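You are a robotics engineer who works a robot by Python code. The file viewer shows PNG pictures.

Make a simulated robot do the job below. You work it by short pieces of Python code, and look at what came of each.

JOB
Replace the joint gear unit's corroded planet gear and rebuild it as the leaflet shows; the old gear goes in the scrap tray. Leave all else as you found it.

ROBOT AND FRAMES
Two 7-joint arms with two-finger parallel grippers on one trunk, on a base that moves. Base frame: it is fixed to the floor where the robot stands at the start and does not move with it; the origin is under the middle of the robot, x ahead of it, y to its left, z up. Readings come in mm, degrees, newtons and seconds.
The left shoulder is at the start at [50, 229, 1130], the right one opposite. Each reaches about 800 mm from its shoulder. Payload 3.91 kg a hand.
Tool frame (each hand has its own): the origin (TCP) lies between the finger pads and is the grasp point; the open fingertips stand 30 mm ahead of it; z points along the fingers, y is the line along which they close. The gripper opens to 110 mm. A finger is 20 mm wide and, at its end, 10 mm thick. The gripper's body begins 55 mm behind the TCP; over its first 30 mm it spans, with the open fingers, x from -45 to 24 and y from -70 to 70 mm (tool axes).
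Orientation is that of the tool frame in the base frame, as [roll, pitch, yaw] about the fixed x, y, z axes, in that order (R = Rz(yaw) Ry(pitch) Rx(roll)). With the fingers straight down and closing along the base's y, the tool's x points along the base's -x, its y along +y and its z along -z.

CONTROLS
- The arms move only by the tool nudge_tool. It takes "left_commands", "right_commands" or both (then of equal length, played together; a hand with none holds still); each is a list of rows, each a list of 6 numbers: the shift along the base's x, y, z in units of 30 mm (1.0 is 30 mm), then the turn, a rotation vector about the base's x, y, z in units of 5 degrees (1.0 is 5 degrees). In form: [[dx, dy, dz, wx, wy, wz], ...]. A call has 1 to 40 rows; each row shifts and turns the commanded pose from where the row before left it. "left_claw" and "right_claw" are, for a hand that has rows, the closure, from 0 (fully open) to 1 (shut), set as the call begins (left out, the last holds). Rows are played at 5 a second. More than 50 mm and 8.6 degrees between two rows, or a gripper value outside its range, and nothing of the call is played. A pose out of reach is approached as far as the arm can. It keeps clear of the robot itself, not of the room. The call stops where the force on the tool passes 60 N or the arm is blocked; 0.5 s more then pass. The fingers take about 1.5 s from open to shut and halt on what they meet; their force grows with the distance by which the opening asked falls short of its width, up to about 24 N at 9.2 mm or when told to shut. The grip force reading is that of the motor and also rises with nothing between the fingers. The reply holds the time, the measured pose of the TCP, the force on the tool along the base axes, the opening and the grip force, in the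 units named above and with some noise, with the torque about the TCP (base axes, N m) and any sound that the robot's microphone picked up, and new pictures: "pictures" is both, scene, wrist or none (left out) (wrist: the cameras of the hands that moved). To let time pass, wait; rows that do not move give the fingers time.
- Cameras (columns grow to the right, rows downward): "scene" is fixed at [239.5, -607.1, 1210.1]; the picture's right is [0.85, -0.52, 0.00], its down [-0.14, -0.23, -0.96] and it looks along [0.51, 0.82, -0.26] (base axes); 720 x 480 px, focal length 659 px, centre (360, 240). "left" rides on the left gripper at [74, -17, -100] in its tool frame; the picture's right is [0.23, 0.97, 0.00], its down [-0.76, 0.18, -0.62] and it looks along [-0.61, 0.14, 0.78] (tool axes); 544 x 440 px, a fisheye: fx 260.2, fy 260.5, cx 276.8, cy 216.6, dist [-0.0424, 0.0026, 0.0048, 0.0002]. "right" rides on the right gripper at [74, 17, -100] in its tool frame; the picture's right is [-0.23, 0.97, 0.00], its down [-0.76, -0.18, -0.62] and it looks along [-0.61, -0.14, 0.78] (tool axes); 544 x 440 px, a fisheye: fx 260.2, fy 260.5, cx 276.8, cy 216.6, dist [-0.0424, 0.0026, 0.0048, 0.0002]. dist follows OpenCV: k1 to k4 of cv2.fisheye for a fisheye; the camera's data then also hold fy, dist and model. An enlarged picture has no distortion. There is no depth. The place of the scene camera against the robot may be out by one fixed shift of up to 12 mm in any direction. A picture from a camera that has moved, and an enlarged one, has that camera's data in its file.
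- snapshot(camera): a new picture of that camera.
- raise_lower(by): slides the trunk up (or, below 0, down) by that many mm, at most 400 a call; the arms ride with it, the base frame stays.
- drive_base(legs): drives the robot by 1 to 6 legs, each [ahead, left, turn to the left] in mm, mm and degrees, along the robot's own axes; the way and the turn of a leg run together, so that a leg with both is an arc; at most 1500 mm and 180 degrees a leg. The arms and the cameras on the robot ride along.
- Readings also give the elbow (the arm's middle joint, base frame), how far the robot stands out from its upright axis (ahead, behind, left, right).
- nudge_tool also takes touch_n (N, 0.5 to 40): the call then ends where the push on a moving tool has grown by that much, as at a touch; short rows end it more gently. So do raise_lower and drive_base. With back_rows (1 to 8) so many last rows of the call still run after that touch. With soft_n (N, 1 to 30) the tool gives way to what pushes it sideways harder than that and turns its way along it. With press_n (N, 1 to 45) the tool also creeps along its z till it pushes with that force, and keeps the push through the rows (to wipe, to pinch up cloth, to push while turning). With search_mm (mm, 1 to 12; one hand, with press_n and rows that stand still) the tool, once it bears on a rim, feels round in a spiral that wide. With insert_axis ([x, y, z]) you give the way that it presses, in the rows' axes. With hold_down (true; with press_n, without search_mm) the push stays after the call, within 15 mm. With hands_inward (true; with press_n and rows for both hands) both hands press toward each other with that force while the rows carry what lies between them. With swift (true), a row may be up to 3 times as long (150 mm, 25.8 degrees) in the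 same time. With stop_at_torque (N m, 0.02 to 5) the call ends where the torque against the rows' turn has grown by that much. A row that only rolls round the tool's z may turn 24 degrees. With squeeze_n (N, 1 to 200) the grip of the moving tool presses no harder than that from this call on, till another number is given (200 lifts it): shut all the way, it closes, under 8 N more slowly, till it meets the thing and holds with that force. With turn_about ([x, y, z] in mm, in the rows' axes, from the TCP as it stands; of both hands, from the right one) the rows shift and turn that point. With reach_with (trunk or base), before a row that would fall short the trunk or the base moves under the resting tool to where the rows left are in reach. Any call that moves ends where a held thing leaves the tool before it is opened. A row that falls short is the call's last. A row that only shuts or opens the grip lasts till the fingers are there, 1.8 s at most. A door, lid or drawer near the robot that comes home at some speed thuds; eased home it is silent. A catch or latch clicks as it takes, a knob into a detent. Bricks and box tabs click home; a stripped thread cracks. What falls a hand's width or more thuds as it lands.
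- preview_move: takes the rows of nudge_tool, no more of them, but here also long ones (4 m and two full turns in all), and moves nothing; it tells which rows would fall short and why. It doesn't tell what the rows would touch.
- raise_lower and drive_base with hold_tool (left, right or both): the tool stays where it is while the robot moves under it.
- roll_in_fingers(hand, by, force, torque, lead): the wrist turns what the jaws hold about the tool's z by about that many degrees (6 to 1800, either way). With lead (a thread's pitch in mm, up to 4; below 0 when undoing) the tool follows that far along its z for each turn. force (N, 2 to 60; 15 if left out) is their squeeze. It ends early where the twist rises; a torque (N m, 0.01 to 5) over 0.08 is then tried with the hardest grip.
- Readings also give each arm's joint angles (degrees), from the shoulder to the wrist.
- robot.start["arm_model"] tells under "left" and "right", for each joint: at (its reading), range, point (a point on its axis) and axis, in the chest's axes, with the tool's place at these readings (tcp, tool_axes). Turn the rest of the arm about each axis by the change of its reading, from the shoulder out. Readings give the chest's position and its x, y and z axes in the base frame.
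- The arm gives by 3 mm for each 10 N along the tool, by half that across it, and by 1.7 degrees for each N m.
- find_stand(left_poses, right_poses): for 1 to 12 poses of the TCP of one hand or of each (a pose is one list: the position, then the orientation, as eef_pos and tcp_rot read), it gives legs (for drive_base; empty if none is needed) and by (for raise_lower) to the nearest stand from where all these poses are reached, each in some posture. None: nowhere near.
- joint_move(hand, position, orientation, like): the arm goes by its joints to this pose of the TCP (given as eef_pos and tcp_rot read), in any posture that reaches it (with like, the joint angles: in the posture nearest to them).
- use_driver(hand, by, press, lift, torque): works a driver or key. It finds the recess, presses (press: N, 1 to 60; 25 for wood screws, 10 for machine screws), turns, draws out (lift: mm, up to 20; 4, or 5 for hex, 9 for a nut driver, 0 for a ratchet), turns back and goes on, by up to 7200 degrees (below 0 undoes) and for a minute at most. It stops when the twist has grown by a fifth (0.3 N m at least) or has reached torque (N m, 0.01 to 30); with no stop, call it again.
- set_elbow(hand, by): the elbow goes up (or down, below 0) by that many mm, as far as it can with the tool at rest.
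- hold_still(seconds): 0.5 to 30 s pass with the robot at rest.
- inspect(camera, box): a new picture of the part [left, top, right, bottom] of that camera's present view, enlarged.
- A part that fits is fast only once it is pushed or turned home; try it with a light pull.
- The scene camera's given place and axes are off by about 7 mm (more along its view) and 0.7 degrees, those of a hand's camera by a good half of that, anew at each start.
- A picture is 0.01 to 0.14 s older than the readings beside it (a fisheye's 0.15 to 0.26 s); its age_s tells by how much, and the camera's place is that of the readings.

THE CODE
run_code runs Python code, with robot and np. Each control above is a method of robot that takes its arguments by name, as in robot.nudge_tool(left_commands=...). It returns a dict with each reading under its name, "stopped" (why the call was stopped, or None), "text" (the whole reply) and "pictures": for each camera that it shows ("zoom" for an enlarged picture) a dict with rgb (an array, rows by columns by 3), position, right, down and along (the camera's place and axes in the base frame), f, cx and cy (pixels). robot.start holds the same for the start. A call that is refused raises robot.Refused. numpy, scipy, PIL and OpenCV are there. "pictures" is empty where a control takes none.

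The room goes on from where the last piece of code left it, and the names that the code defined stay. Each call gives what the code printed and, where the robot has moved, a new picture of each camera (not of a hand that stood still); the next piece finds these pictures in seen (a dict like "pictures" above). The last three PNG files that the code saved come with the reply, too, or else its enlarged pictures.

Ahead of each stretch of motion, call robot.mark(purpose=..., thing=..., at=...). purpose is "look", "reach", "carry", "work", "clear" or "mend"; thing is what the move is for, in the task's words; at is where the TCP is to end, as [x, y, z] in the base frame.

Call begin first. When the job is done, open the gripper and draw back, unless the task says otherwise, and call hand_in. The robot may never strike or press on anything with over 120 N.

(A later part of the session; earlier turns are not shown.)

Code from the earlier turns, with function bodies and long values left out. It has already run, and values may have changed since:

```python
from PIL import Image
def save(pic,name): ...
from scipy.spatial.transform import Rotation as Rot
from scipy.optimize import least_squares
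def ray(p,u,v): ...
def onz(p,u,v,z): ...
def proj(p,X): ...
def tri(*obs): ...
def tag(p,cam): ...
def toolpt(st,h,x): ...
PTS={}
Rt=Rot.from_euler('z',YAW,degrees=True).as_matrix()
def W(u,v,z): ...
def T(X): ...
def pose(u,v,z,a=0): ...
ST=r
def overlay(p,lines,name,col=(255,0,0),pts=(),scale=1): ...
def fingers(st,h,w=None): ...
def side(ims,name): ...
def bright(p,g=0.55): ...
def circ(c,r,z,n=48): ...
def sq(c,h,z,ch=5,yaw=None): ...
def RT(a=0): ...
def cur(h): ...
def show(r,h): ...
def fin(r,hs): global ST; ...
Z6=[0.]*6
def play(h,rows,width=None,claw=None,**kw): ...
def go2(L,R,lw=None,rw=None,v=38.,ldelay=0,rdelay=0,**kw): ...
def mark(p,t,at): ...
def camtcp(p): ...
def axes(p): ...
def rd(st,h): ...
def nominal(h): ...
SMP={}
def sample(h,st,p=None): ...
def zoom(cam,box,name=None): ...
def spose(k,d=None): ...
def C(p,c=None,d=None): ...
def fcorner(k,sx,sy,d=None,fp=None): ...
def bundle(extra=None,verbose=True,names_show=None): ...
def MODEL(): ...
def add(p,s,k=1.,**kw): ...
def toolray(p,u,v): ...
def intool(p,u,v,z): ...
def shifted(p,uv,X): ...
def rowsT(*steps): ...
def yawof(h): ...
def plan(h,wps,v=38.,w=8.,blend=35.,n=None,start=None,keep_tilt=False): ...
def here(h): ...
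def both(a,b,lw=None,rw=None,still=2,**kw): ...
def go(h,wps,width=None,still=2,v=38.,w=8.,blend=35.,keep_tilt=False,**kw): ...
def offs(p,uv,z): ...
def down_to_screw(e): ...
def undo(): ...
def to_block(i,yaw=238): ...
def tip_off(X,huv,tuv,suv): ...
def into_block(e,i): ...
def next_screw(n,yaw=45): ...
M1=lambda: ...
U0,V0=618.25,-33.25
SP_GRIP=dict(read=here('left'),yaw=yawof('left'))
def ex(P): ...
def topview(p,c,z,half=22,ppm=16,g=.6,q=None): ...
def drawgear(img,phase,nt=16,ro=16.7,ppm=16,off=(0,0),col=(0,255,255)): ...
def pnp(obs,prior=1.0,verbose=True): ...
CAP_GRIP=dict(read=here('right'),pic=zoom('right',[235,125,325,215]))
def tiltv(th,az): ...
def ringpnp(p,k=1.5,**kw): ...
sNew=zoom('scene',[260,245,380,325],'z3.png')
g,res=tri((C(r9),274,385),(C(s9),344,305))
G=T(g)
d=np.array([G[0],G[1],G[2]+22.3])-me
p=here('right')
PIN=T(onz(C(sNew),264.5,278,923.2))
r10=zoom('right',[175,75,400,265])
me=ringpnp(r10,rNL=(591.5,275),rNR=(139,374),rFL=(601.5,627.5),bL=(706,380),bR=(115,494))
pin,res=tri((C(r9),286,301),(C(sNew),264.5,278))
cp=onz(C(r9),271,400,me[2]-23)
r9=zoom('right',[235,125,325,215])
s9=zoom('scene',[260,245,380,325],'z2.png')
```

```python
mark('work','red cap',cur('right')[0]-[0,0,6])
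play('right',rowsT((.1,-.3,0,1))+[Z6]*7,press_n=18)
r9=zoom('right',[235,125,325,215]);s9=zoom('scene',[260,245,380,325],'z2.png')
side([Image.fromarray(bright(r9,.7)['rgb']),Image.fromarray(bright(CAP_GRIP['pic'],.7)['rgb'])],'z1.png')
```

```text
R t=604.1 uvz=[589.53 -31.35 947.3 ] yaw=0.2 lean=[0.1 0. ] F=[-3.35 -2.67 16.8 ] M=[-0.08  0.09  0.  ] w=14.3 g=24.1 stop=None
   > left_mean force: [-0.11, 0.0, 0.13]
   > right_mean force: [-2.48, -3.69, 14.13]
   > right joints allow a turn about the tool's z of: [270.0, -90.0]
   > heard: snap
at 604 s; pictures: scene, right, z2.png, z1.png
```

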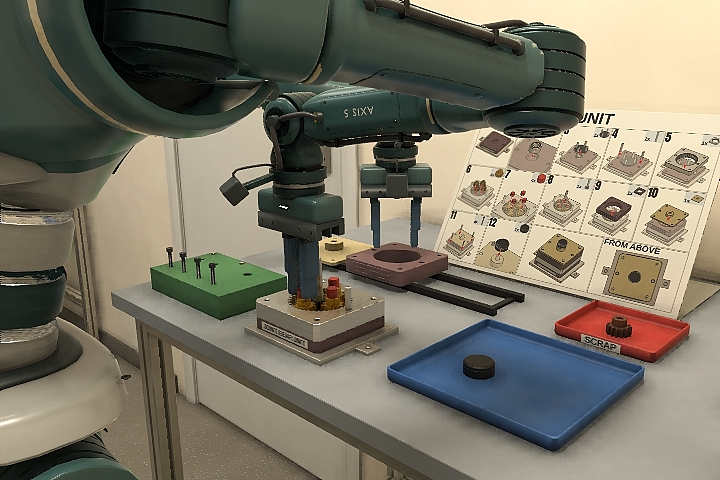

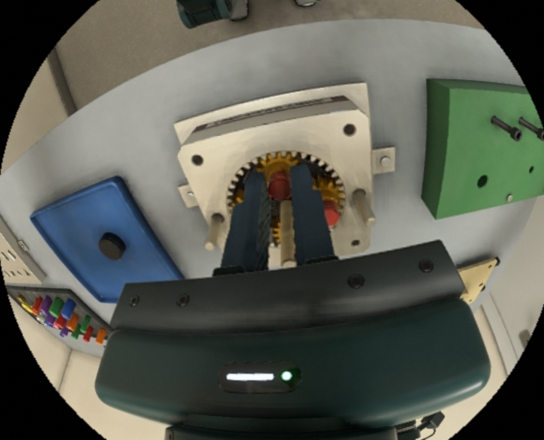

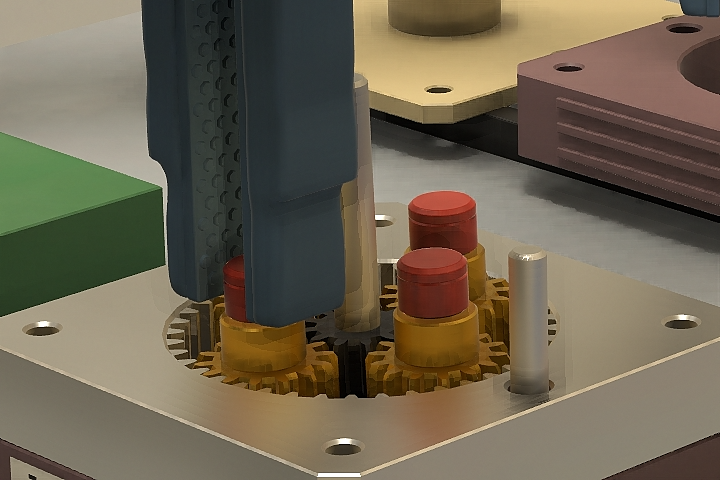

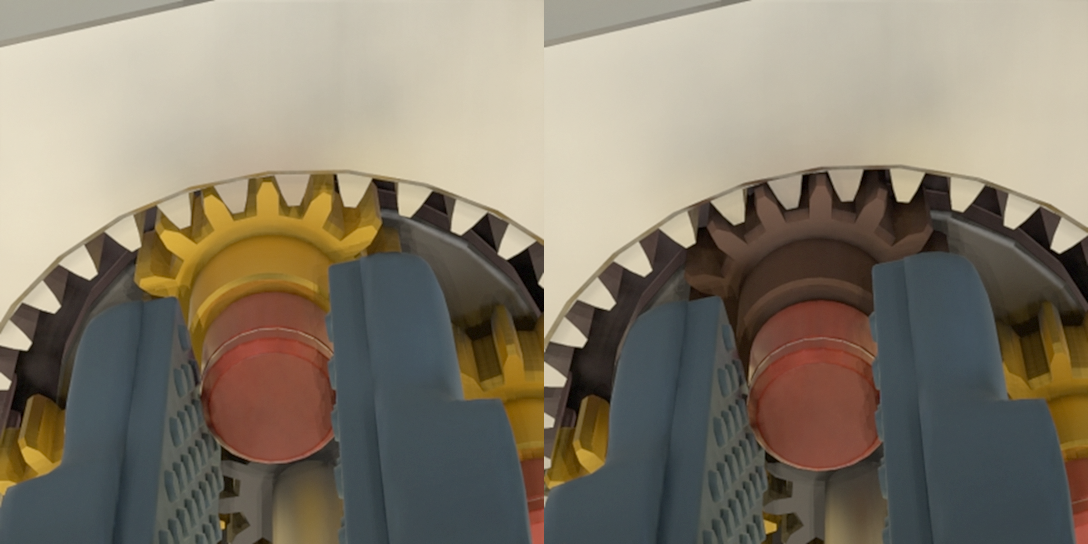

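```python
play('right',rowsT((.3,-.3,7,5))+[Z6]*3)
s9=zoom('scene',[260,245,380,325],'z2.png')
```

```text
R t=605.7 uvz=[593.02 -32.63 948.3 ] yaw=0.1 lean=[-0.1 -0.1] F=[-2.89 -0.83 -1.1 ] M=[ 0.04  0.15 -0.02] w=14.0 g=23.9 stop=None
   > left_mean force: [-0.05, 0.13, -0.35]
   > right_mean force: [-2.16, -1.15, 0.7]
   > right joints allow a turn about the tool's z of: [270.0, -90.0]
at 606 s; pictures: scene, z2.png
```

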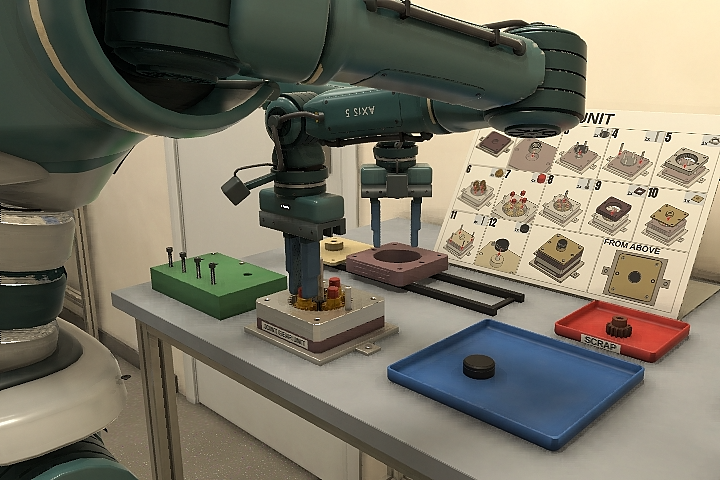

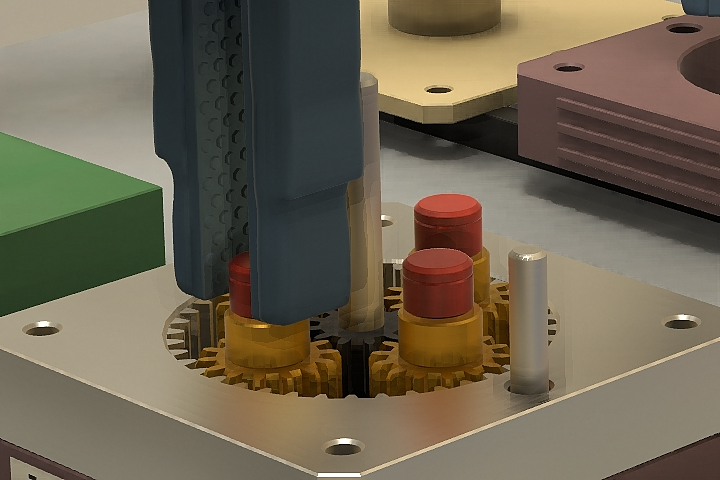

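```python
play('right',rowsT((-.2,0,1.6,2))+[Z6]*3)
s9=zoom('scene',[260,245,380,325],'z2.png')
```

```text
R t=606.8 uvz=[593.46 -32.95 949.6 ] yaw=0.0 lean=[ 0.1 -0.1] F=[ 0.22  0.05 -4.4 ] M=[-0.01  0.04  0.01] w=14.0 g=24.3 stop=None
   > left_mean force: [-0.23, -0.01, 0.2]
   > right_mean force: [0.21, 0.54, -3.95]
   > right joints allow a turn about the tool's z of: [270.0, -90.0]
at 607 s; pictures: scene, z2.png
```

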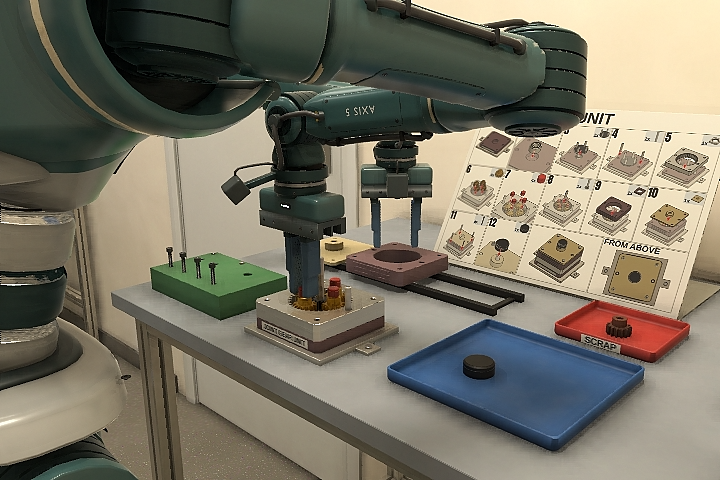

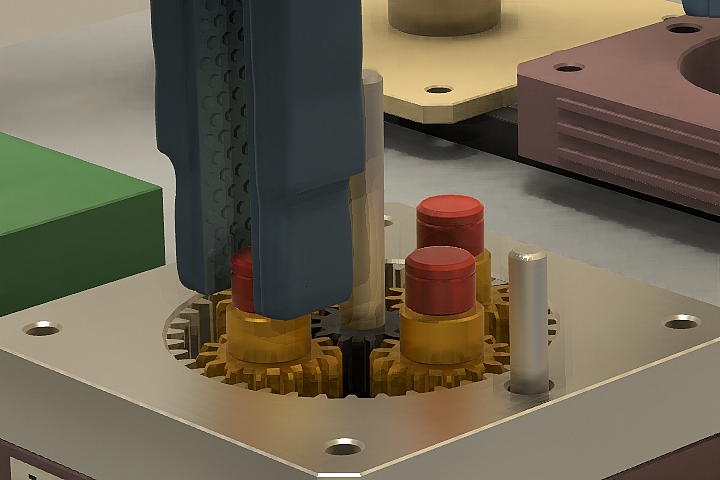

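```python
p=here('right')
mark('clear','red cap',W(655,-345,1010))
play('right',rowsT((0,0,-1.2,1))+[Z6]*2,width=26)
go('right',[(p[0],p[1],995),(598,-190,1005,0),(655,-345,1010,0)],v=36,blend=30,still=2)
sDone=zoom('scene',[260,245,380,325],'z1.png')
l9=zoom('left',[150,25,405,265]);s8=zoom('scene',[340,220,460,300],'z3.png')
overlay(l9,[],'z2.png',scale=1.5)
show(ST,'left')
```

```text
R t=607.5 uvz=[592.05 -32.39 951.4 ] yaw=0.0 lean=[ 0.1 -0.1] F=[ 0.61 -0.05  0.6 ] M=[-0.06 -0.   -0.03] w=26.3 g=0.0 stop=None
   > left_mean force: [-0.31, 0.0, 0.45]
   > right_mean force: [0.37, -0.01, 0.06]
   > right joints allow a turn about the tool's z of: [270.0, -90.0]
R t=610.5 uvz=[ 655.65 -346.51 1006.9 ] yaw=0.0 lean=[ 0.  -0.1] F=[0.29 0.34 0.4 ] M=[-0.03 -0.01  0.02] w=26.3 g=0.1 stop=None
   > left_mean force: [-0.17, -0.16, -0.46]
   > right_mean force: [0.27, 0.23, 0.11]
   > right joints allow a turn about the tool's z of: [310.0, -30.0]
L t=610.5 uvz=[857.43  47.79 941.6 ] yaw=-134.9 lean=[0.07 0.07] F=[ 0.1  -0.44 -0.1 ] M=[-0.04  0.02 -0.02] w=49.3 g=0.1 stop=None
at 611 s; pictures: scene, right, z1.png, z3.png, z2.png
```

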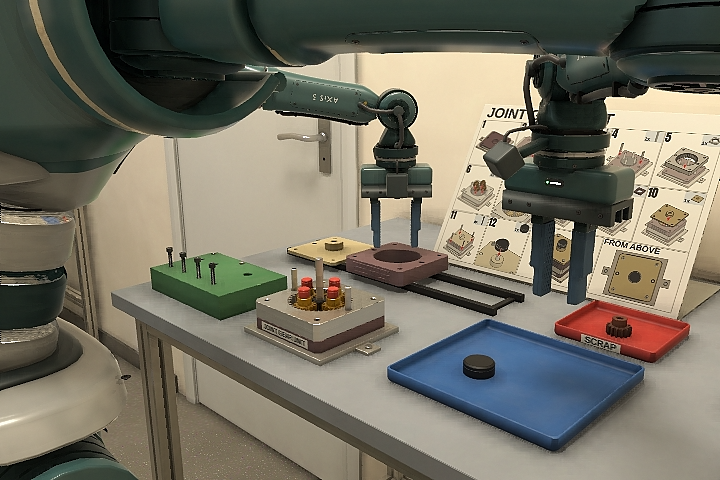

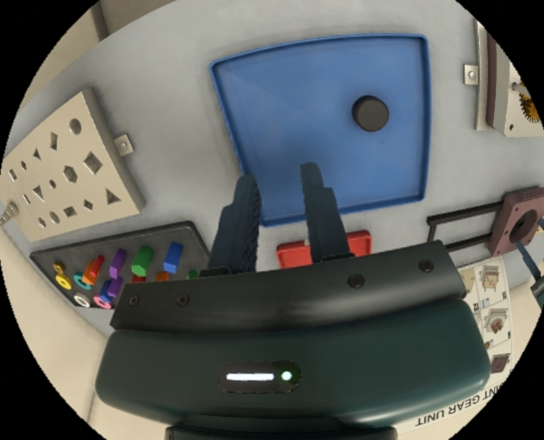

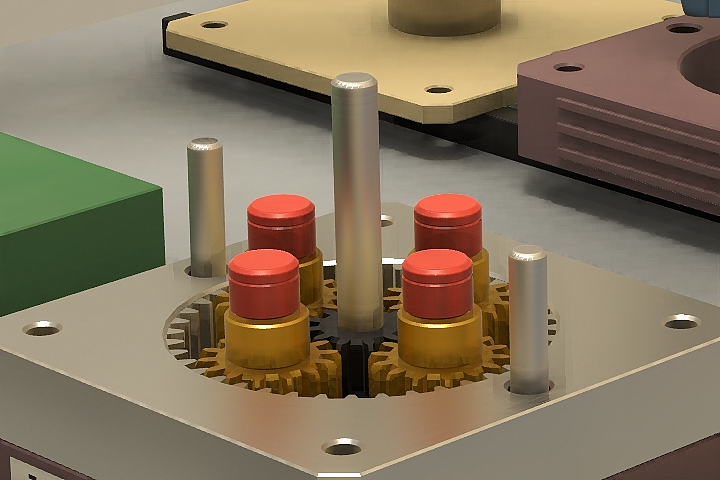

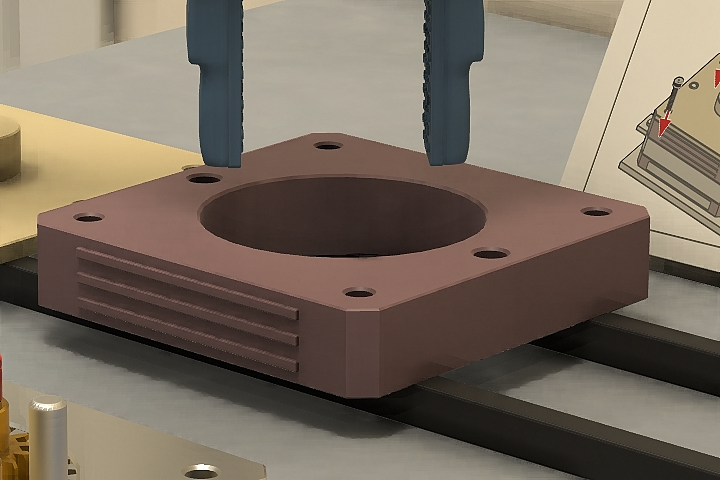

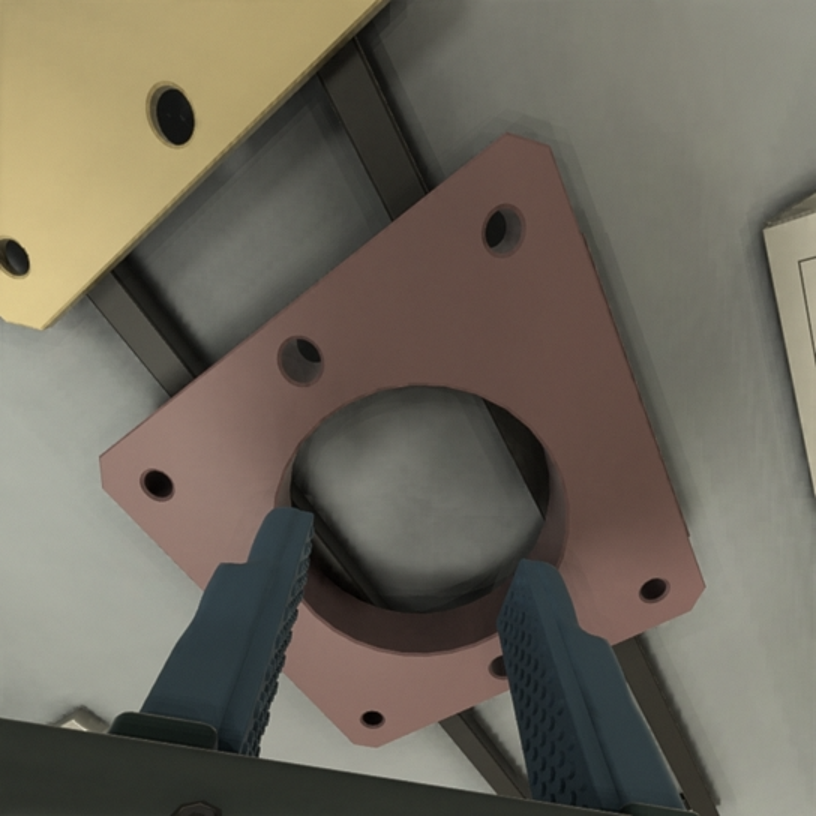

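```python
sp={}
for n,a,b in [('FL',(503,230),(328,145)),('NL',(157,484),(88,217)),('NR',(372,718),(358,292)),('FR',(654,589),(597,211)),('dL',(300,360),(204,178))]:
    X,res=tri((C(l9),a[0]/1.5,a[1]/1.5),(C(s8),*b));sp[n]=T(X);print(n,T(X),res)
c=np.mean([sp[n] for n in ('FL','NL','NR','FR')],0);me=T(spose(l9['smp'])[0]);print(c,me)
d=np.array([c[0],c[1],c[2]+12.5])-me;print(d)
mark('reach','spacer ring',W(c[0],c[1],c[2]+12.5))
play('left',rowsT((d[0],d[1],-10,2),(0,0,d[2]+10,7)),touch_n=3)
l9=zoom('left',[120,20,430,290],'z1.png');s8=zoom('scene',[340,220,460,300],'z2.png')
```

```text
FL [907.91  96.37 895.23] [0.12, 0.12]
NL [809.76  96.06 895.17] [0.25, 0.25]
NR [809.98  -1.95 895.22] [0.41, 0.41]
FR [908.35  -1.78 895.24] [0.3, 0.3]
dL [858.91  99.28 895.15] [0.15, 0.15]
[859.    47.18 895.21] [856.81  48.04 941.57]
[  2.2   -0.86 -33.86]
L t=612.8 uvz=[859.03  47.6  908.9 ] yaw=-134.9 lean=[0.07 0.07] F=[-0.87 -0.19  0.3 ] M=[-0.    0.03  0.  ] w=49.3 g=0.1 stop=None
   > left joints allow a turn about the tool's z of: [250.0, -80.0]
at 613 s; pictures: scene, left, z1.png, z2.png
```

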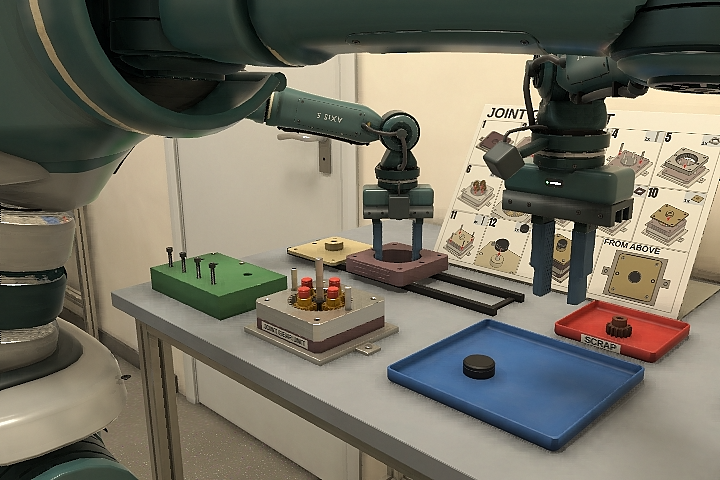

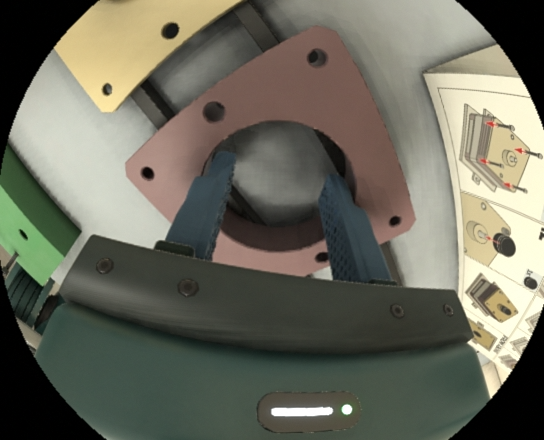

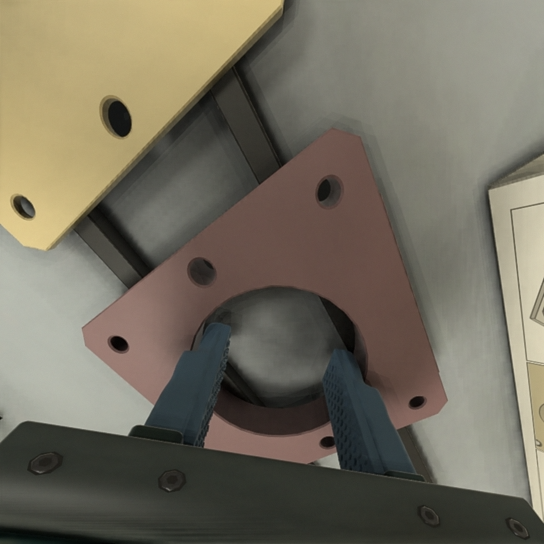

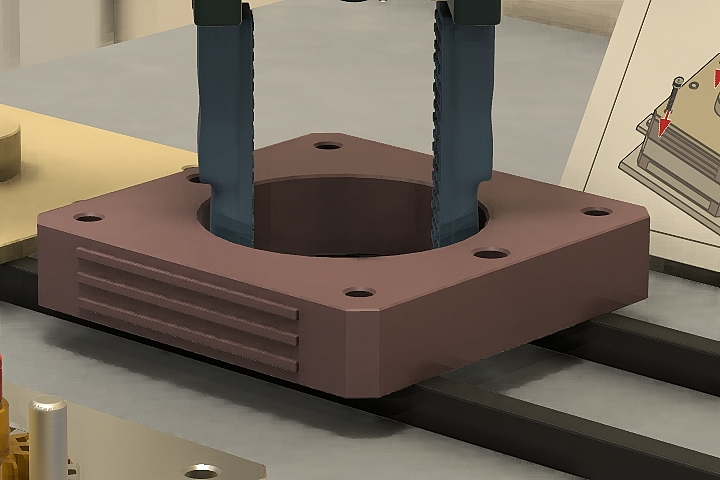

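```python
play('left',[Z6],width=75)
mark('carry','spacer ring',W(U0,V0,942.5))
play('left',rowsT((0,0,14,3))+[Z6]*2)
assert ST['left_wrist_force'][2]<-5
p=here('left')
go('left',[(p[0],p[1],985),(760,14,1015,225),(U0,V0,1015,225),(U0,V0,979.5,225)],v=22,blend=30,still=3)
l9=zoom('left',[120,20,430,290]);s8=zoom('scene',[248,230,393,327],'z2.png')
overlay(l9,[],'z1.png',scale=1.5)
```

```text
L t=618.0 uvz=[859.23  47.96 908.8 ] yaw=-134.9 lean=[0.07 0.21] F=[0.19 1.19 0.  ] M=[0.   0.01 0.01] w=58.5 g=0.1 stop=None
   > left_mean force: [0.25, 1.16, -0.08]
   > right_mean force: [-0.03, 0.01, -0.05]
   > left joints allow a turn about the tool's z of: [250.0, -80.0]
L t=619.1 uvz=[858.04  47.74 919.9 ] yaw=-134.9 lean=[-0.    0.14] F=[ 0.1  -0.44 -7.  ] M=[ 0.01 -0.02 -0.03] w=58.5 g=0.1 stop=None
   > left_mean force: [-0.13, -0.29, -6.7]
   > right_mean force: [0.29, -0.16, -0.18]
   > left joints allow a turn about the tool's z of: [250.0, -80.0]
L t=623.5 uvz=[620.5  -30.72 980.5 ] yaw=-134.9 lean=[-0.    0.14] F=[ 0.41  0.41 -6.  ] M=[ 0.05 -0.01  0.02] w=58.5 g=0.0 stop=None
   > left_mean force: [0.02, -0.2, -6.46]
   > right_mean force: [-0.08, -0.09, -0.12]
   > left joints allow a turn about the tool's z of: [310.0, -30.0]
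at 624 s; pictures: scene, left, z2.png, z1.png
```

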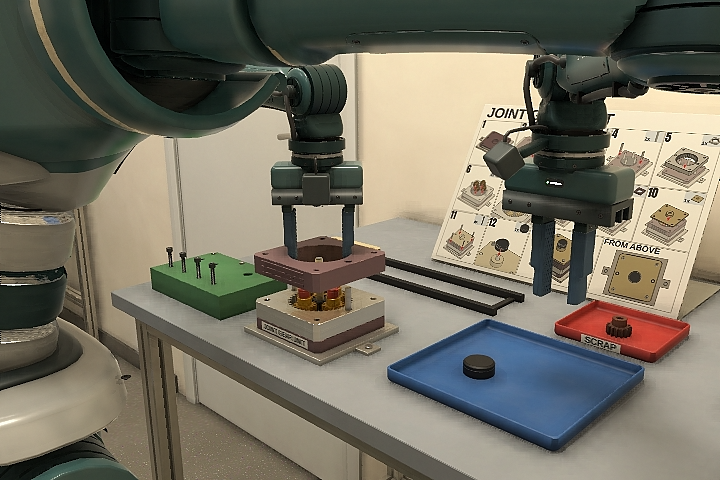

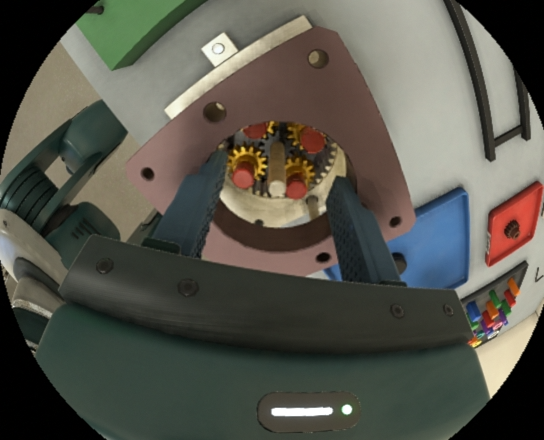

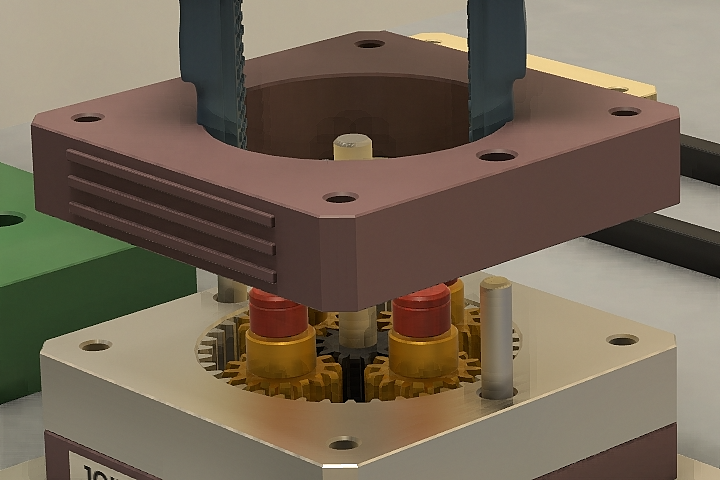

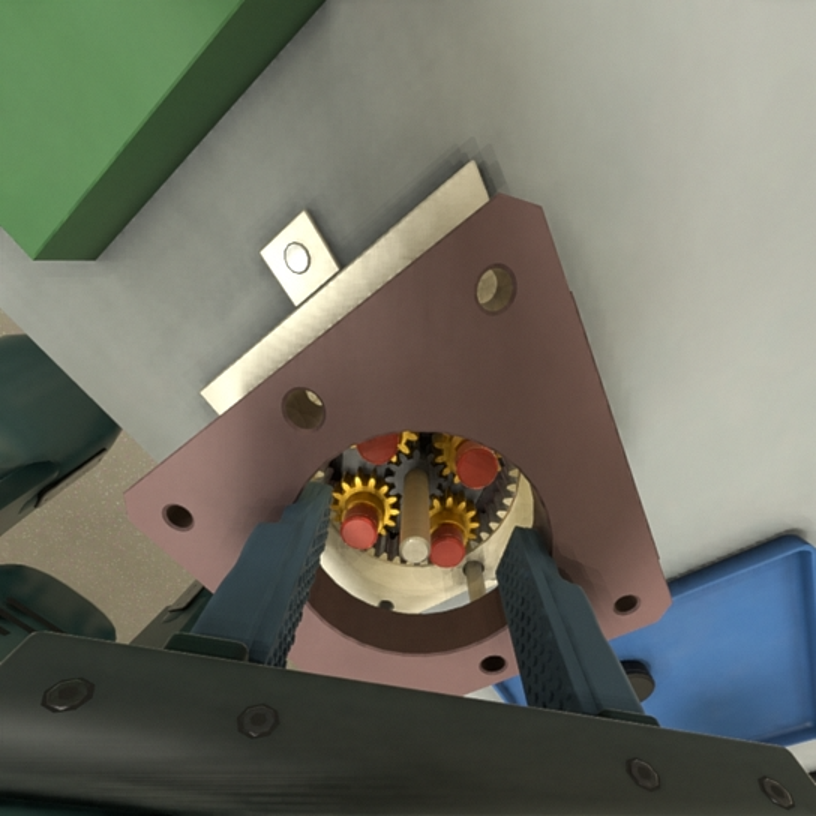

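```python
me=ringpnp(l9,bL=(297,257),pNL=(201,394),sun=(415,549))
sp={}
for n,a,b in [('FL',(495,289),(369,44)),('NL',(178,517),(88,118)),('FR',(626,603),(626,111)),('dR',(493,664),(496,155))]:
    X,res=tri((C(l9),a[0]/1.5,a[1]/1.5),(C(s8),*b));sp[n]=T(X);print(n,T(X),res)
z=np.mean([v[2] for v in sp.values()])
print('dL',T(onz(C(l9),303/1.5,409/1.5,z)),'NR',T(onz(C(s8),340,197,z)))
print('centre',(sp['NL']+sp['FR'])/2,'yaw',np.degrees(np.arctan2(*(sp['FL']-sp['NL'])[[1,0]])),np.degrees(np.arctan2(*(sp['FL']-sp['FR'])[[1,0]]))-90)
print([T(PTS[n]) for n in ('dL','dR','rNL','rNR','rFL')])
print('dowel tops now',T(onz(C(sDone),205,145,935.4)),T(onz(C(sDone),528,251,935.4)))
```

```text
pose [620.36 -32.71 981.86] delta [ 0.66 -0.76  1.84] [ 0.08 -0.03 -0.16] res mm [-0.12  0.76 -0.16 -1.35  0.34  0.68]
FL [668.58  15.96 967.74] [0.19, 0.19]
NL [569.82  15.47 968.14] [0.51, 0.51]
FR [668.57 -82.85 968.19] [0.33, 0.33]
dR [618.83 -86.08 968.29] [0.43, 0.43]
dL [618.98  19.06 968.09] NR [569.96 -82.63 968.09]
centre [619.2  -33.69 968.17] yaw 0.28421361415020746 -0.0031309550762301797
[array([618.33,  18.81, 935.41]), array([618.25, -85.13, 935.38]), array([569.6 ,  16.04, 905.59]), array([569.54, -82.15, 905.59]), array([667.83,  15.7 , 905.51])]
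dowel tops now [618.22  17.98 935.4 ] [617.78 -85.88 935.4 ]
at 624 s; pictures: none, as the robot has not moved
```

```python
PL={'FL':(49,49),'NL':(-49,49),'NR':(-49,-49),'FR':(49,-49),'dL':(0,52),'dR':(0,-52),'c':(0,0)}
def fitplate(hp,hobs,sp_,sobs,fixed,x0,k=1.5,ks=1.):
    key=hp['smp']
    def pts(x):
        R=Rot.from_rotvec(np.radians(x[3:6])).as_matrix()
        return {n:Rt@(x[:3]+R@np.array([a,b,0])) for n,(a,b) in PL.items()}
    def res(x):
        d=x[6:];q=C(hp,None,d);qs=C(sp_);P=pts(x);r=[d/([.6]*3+[.08]*3),x[3:5]/1.]
        f=lambda q,X,uv:(proj(q,X)[0]-np.array(uv))*abs((X-q['position'])@q['along'])/q['f']/.25
        for n,uv in hobs.items(): r.append(f(q,P[n],np.array(uv)/k))
        for n,uv in fixed.items(): r.append(f(q,PTS[n],np.array(uv)/k)*.7)
        for n,uv in sobs.items(): r.append(f(qs,P[n],np.array(uv)/ks))
        return np.concatenate(r)
    s=least_squares(res,np.concatenate([x0,np.zeros(9)]));SMP[key]['d']=s.x[6:]
    print('plate',s.x[:3],'tilt/yaw',s.x[3:6],'TCP',T(spose(key)[0]),'res',(s.fun[8:]*.25).round(1));return s.x[:6]
x=fitplate(l9,dict(FL=(495,289),NL=(178,517),FR=(626,603),dL=(303,409),dR=(493,664)),s8,dict(NL=(88,118),NR=(340,197),FR=(626,111),FL=(369,44),dR=(496,155)),dict(bL=(297,257),sun=(415,549)),[619,-33,967])
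x0=fitplate(SP_GRIP['pic'],dict(NR=(329,194),FR=(118,345),NL=(417,402)),SP_GRIP['spic'],dict(NL=(82,235),NR=(332,325),FR=(613,229)),dict(bR=(181,171)),[618,-33,930],k=1)
```

```text
plate [619.09 -33.53 967.99] tilt/yaw [-0.04  0.05  0.12] TCP [619.89 -33.24 980.38] res [ 0.   0.   0.  -0.1 -0.1  0.1  0.2  0.1 -0.1 -0.2 -0.2 -0.3  0.3  0.6 -0.3 -0.1  0.2 -0.  -0.3  0.   0.  -0.   0.3 -0.1]
plate [618.29 -33.41 929.43] tilt/yaw [-0.07  0.17  0.16] TCP [617.32 -33.83 941.77] res [ 0.2 -0.2  0.1  0.1 -0.2  0.1 -0.1 -0.1 -0.1  0.   0.2  0.   0.1 -0. ]
at 624 s; pictures: none, as the robot has not moved
```

```python
play('left',rowsT((-.7,.2,-5,2),(0,0,-9,6),(0,0,-21,6),(0,0,-9,6)),touch_n=7)
l9=zoom('left',[120,20,430,290]);s8=zoom('scene',[250,235,395,332],'z2.png')
side([Image.fromarray(l9['rgb']),Image.fromarray(SP_GRIP['spic']['rgb'])],'z1.png')
```

```text
L t=630.4 uvz=[619.31 -33.01 941.9 ] yaw=-134.9 lean=[-0.    0.14] F=[-0.15  0.65  0.2 ] M=[ 0.01  0.03 -0.04] w=58.5 g=0.1 stop=stopped in row 20 (left hand): the force on the tool changed by as much as was asked; the commanded pose now lies on the row's line, as far along as the tool got
   > left joints allow a turn about the tool's z of: [310.0, -50.0]
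   > stopped in row 20 (left hand): the force on the tool changed by as much as was asked; the commanded pose now lies on the row's line, as far along as the tool got
at 631 s; pictures: scene, left, z2.png, z1.png
```

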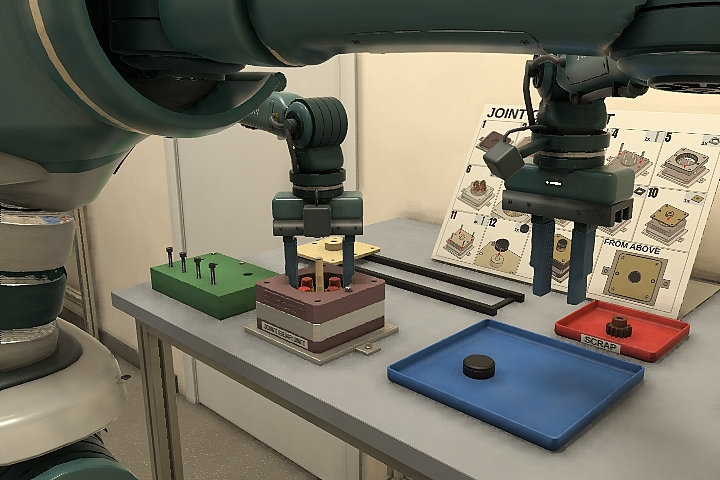

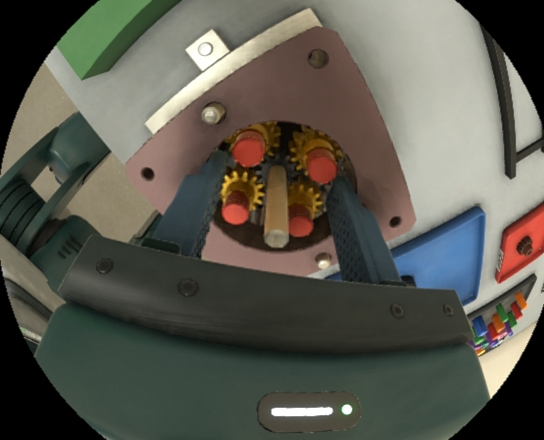

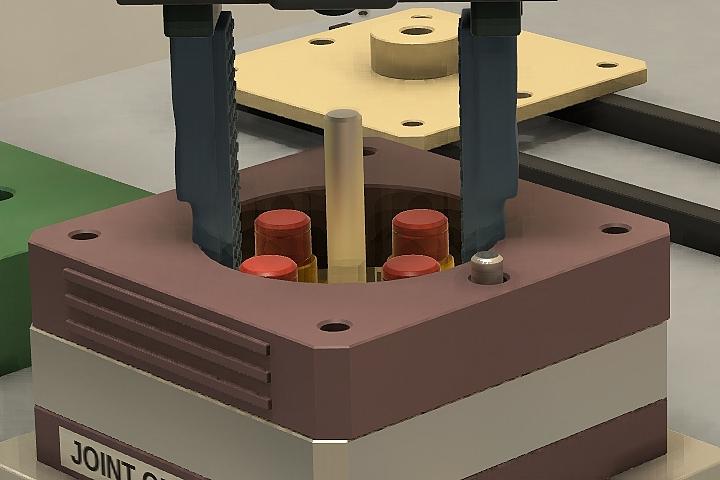

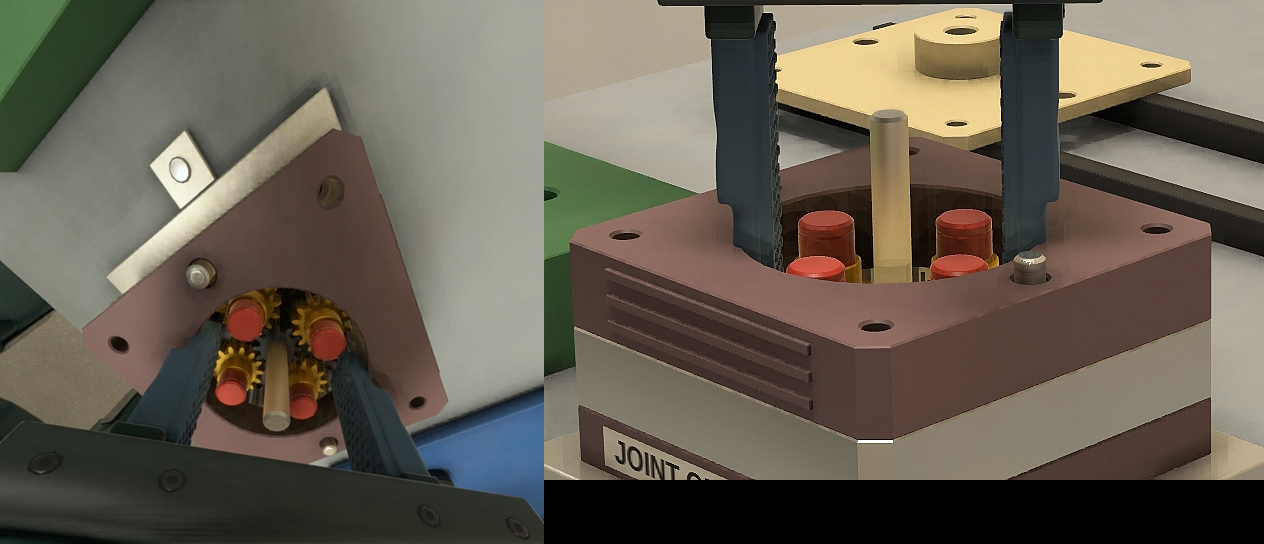

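```python
lz=zoom('left',[180,30,400,250]);overlay(bright(lz,.7),[],'z1.png',scale=1.5)
sz=zoom('scene',[250,255,395,352]);overlay(sz,[],'z2.png',scale=1.5)
x=fitplate(l9,dict(FL=(330,193),NL=(118.5,344.5),FR=(417,402)),s8,dict(NL=(84,235),NR=(334.5,326),FR=(616,229.5)),dict(bL=(180,169)),[618,-33,930],k=1)
```

```text
plate [618.74 -33.73 929.31] tilt/yaw [0.07 0.15 0.11] TCP [619.55 -33.37 941.74] res [ 0.1 -0.   0.1  0.  -0.   0.  -0.2 -0.1 -0.1 -0.   0.1 -0.  -0.2  0. ]
at 633 s; pictures: z1.png, z2.png
```

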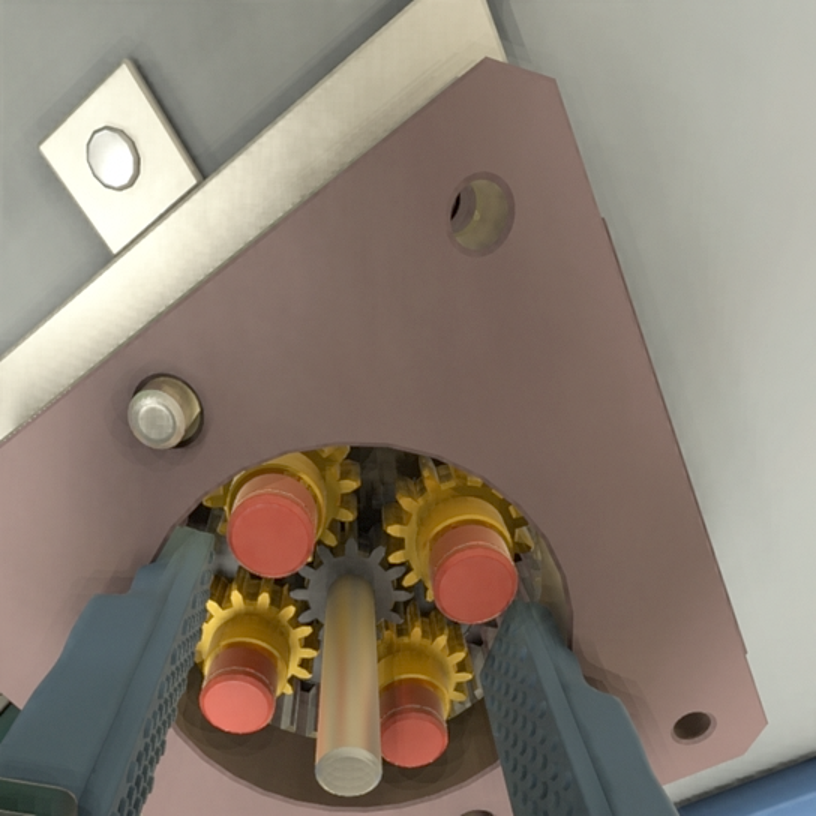

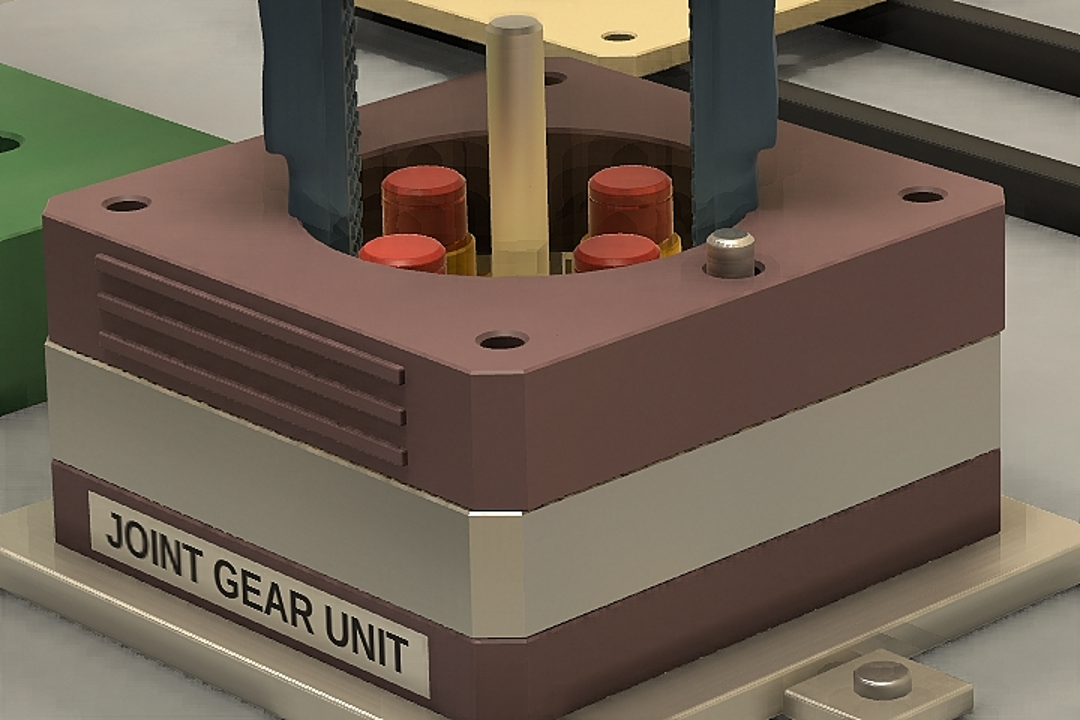

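```python
p=here('left')
mark('clear','spacer ring',W(p[0],p[1],1005))
play('left',[Z6],width=52.5)
mark('reach','cover',W(859.5,199.8,909))
go('left',[(p[0]-.5,p[1],1022),(760,105,1005,225),(859.5,199.8,975,225),(859.5,199.8,935,225)],v=30,blend=22,still=3)
l9=zoom('left',[120,20,430,290]);s8=zoom('scene',[275,205,395,285],'z2.png');sSp=zoom('scene',[250,235,395,332],'z3.png')
overlay(l9,[],'z1.png',scale=1.5)
```

```text
L t=634.0 uvz=[618.53 -32.4  942.3 ] yaw=-134.9 lean=[-0.    0.14] F=[ 0.32 -0.8  -0.3 ] M=[-0.06  0.   -0.03] w=52.3 g=0.0 stop=None
   > left_mean force: [0.25, -0.42, 0.25]
   > right_mean force: [-0.07, 0.02, 0.18]
   > left joints allow a turn about the tool's z of: [310.0, -50.0]
L t=638.1 uvz=[859.91 198.67 935.6 ] yaw=-135.1 lean=[ 0.14 -0.14] F=[ 0.41  0.41 -1.1 ] M=[ 0.   -0.04 -0.01] w=52.3 g=0.1 stop=None
   > left_mean force: [-0.33, 0.11, 0.02]
   > right_mean force: [0.04, 0.12, -0.02]
   > left joints allow a turn about the tool's z of: [250.0, -90.0]
at 638 s; pictures: scene, left, z2.png, z3.png, z1.png
```

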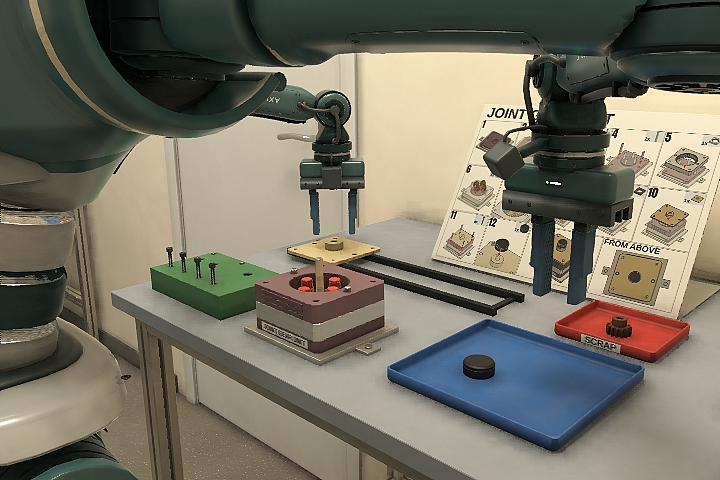

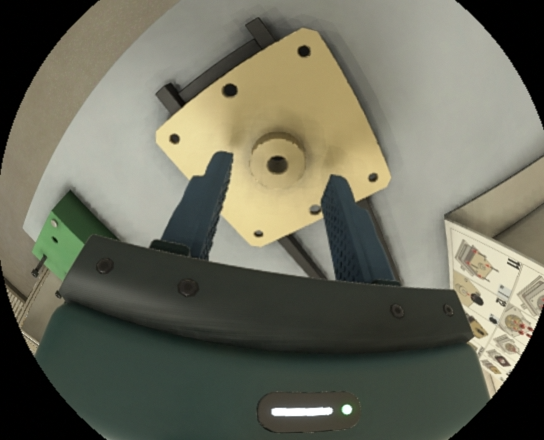

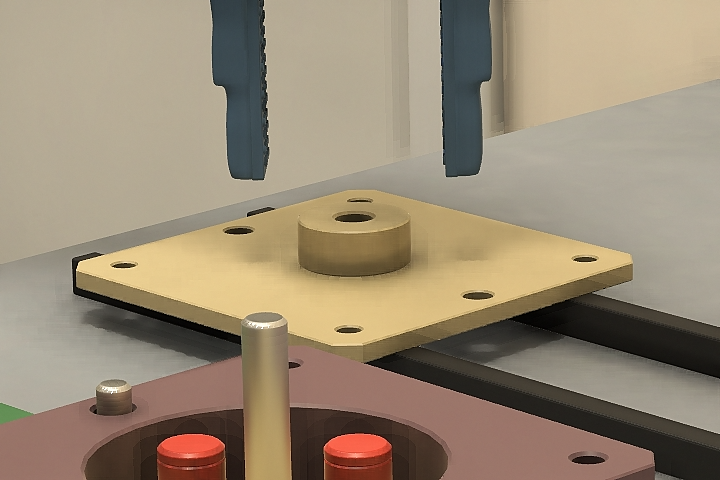

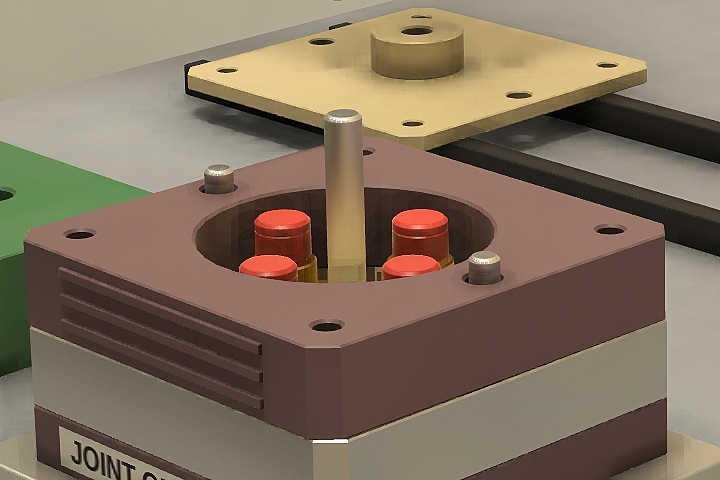

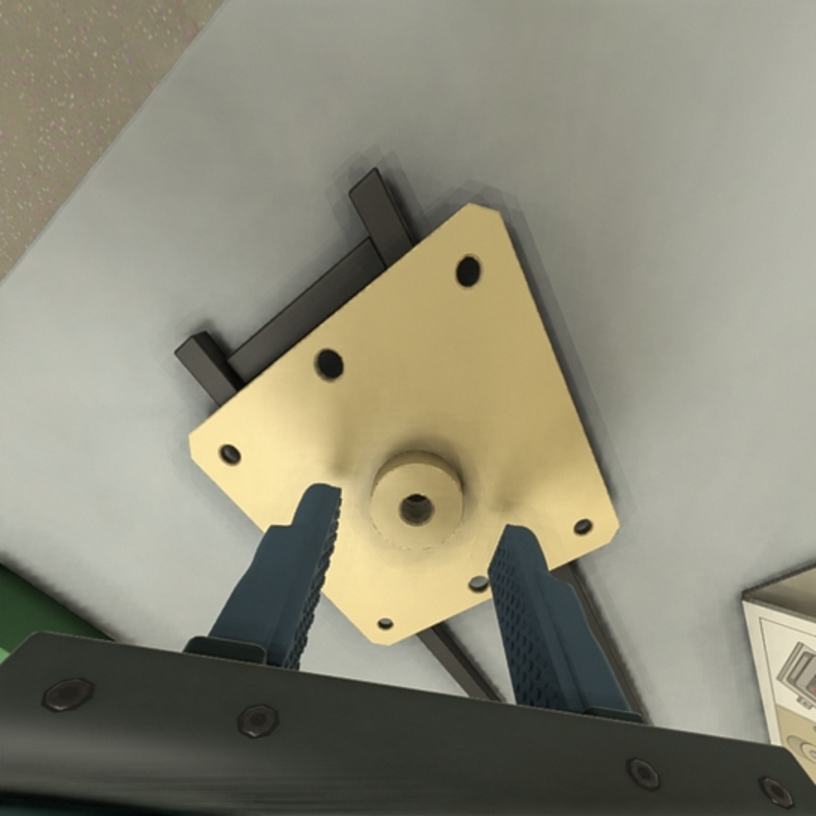

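```python
rz=zoom('right',[470,10,540,150],'z1.png')
sa=zoom('scene',[285,285,345,365]);sb=zoom('scene',[345,265,405,345]);sc=zoom('scene',[240,265,300,345])
side([Image.fromarray(p['rgb']).crop((180,0,540,480)) for p in (sc,sa,sb)],'z2.png')
print(sa['f'],sa['rgb'].shape)
for nm,pic,o in [('orig',SP_GRIP['spic'],dict(NL=(82,235),NR=(332,325),FR=(613,229))),('now',sSp,dict(NL=(79,234),NR=(326,326),FR=(610,230)))]:
    print(nm,{n:T(onz(C(pic),*uv,929.4)).round(1).tolist() for n,uv in o.items()})
```

```text
3956.4 (480, 720, 3)
orig {'NL': [569.5, 15.7, 929.4], 'NR': [569.8, -81.9, 929.4], 'FR': [667.2, -82.4, 929.4]}
now {'NL': [569.4, 16.9, 929.4], 'NR': [568.3, -81.3, 929.4], 'FR': [666.1, -82.4, 929.4]}
at 638 s; pictures: z1.png, z2.png
```

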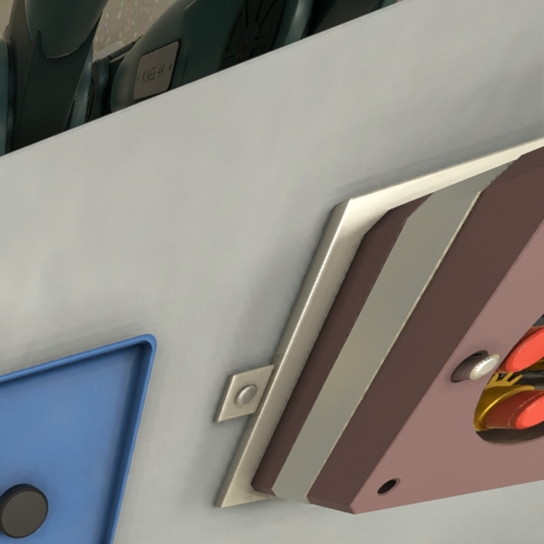

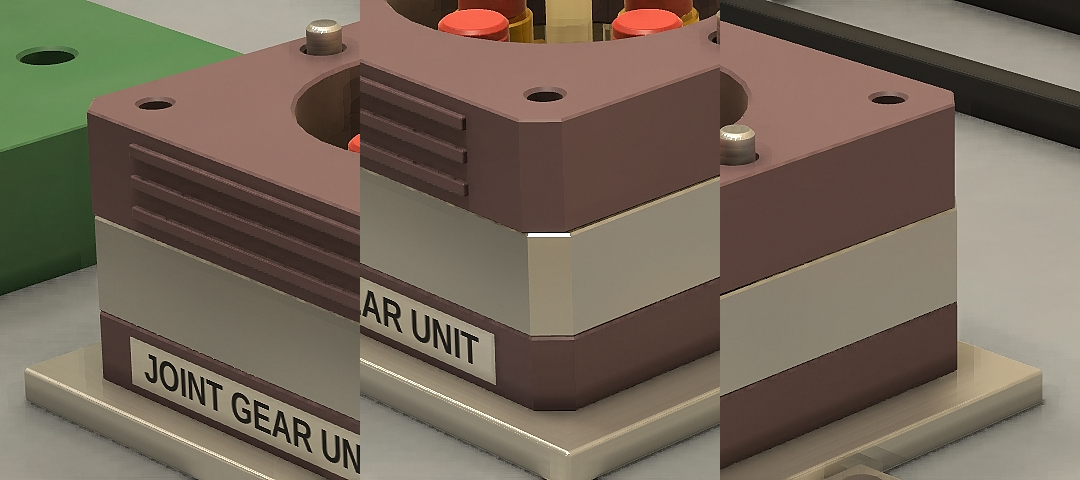

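```python
x=fitplate(l9,dict(FL=(468,271),NL=(230,454),NR=(385,624),FR=(583,527),dL=(329,364),dR=(479,584)),s8,dict(NL=(124,265),NR=(349,329),FR=(585,259),FL=(359,200),dL=(238,230),dR=(478,295)),{},[859,200,877])
me=T(spose(l9['smp'])[0]);d=np.array([x[0],x[1],x[2]+32.2])-me;print(d);cyaw=x[5]
play('left',rowsT((d[0],d[1],-14,3),(0,0,d[2]+14,4)),touch_n=3)
play('left',[Z6],claw=1)
p=here('left')
mark('carry','cover',W(U0,V0,967.5))
go('left',[(p[0],p[1],985),(760,105,1015,225-cyaw),(U0,V0,1018,225-cyaw),(U0,V0,1005,225-cyaw)],v=28,blend=22,still=3)
l9=zoom('left',[120,20,430,290]);s8=zoom('scene',[248,220,393,317],'z2.png')
overlay(l9,[],'z1.png',scale=1.5)
```

```text
plate [860.12 200.08 877.16] tilt/yaw [ 0.05 -0.02  0.59] TCP [860.19 198.55 934.93] res [ 0.2  0.  -0.2  0.1  0.1 -0.2  0.1 -0.2 -0.   0.3 -0.1 -0.1 -0.1 -0.1 -0.   0.1  0.  -0.3  0.1  0.2  0.1  0.  -0.1 -0.1]
[ -0.07   1.52 -25.56]
L t=639.9 uvz=[858.55 200.25 909.9 ] yaw=-135.1 lean=[ 0.14 -0.14] F=[-0.29 -0.34  1.3 ] M=[-0.03  0.02  0.04] w=52.3 g=0.1 stop=None
   > left joints allow a turn about the tool's z of: [240.0, -90.0]
L t=640.7 uvz=[858.52 200.15 909.8 ] yaw=-135.1 lean=[ 0.14 -0.14] F=[-0.12 -1.31  0.1 ] M=[ 0.03 -0.02  0.01] w=32.8 g=24.0 stop=None
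   > left_mean force: [0.34, -0.3, -0.1]
   > right_mean force: [0.27, 0.29, -0.14]
   > left joints allow a turn about the tool's z of: [240.0, -90.0]
L t=644.8 uvz=[ 616.67  -32.04 1004.1 ] yaw=-135.6 lean=[-0.07  0.21] F=[ 0.68  0.24 -2.7 ] M=[-0.   -0.01  0.04] w=32.8 g=23.6 stop=None
   > left_mean force: [-0.15, -0.43, -2.8]
   > right_mean force: [-0.46, -0.16, 0.15]
   > left joints allow a turn about the tool's z of: [310.0, -30.0]
at 645 s; pictures: scene, left, z2.png, z1.png
```

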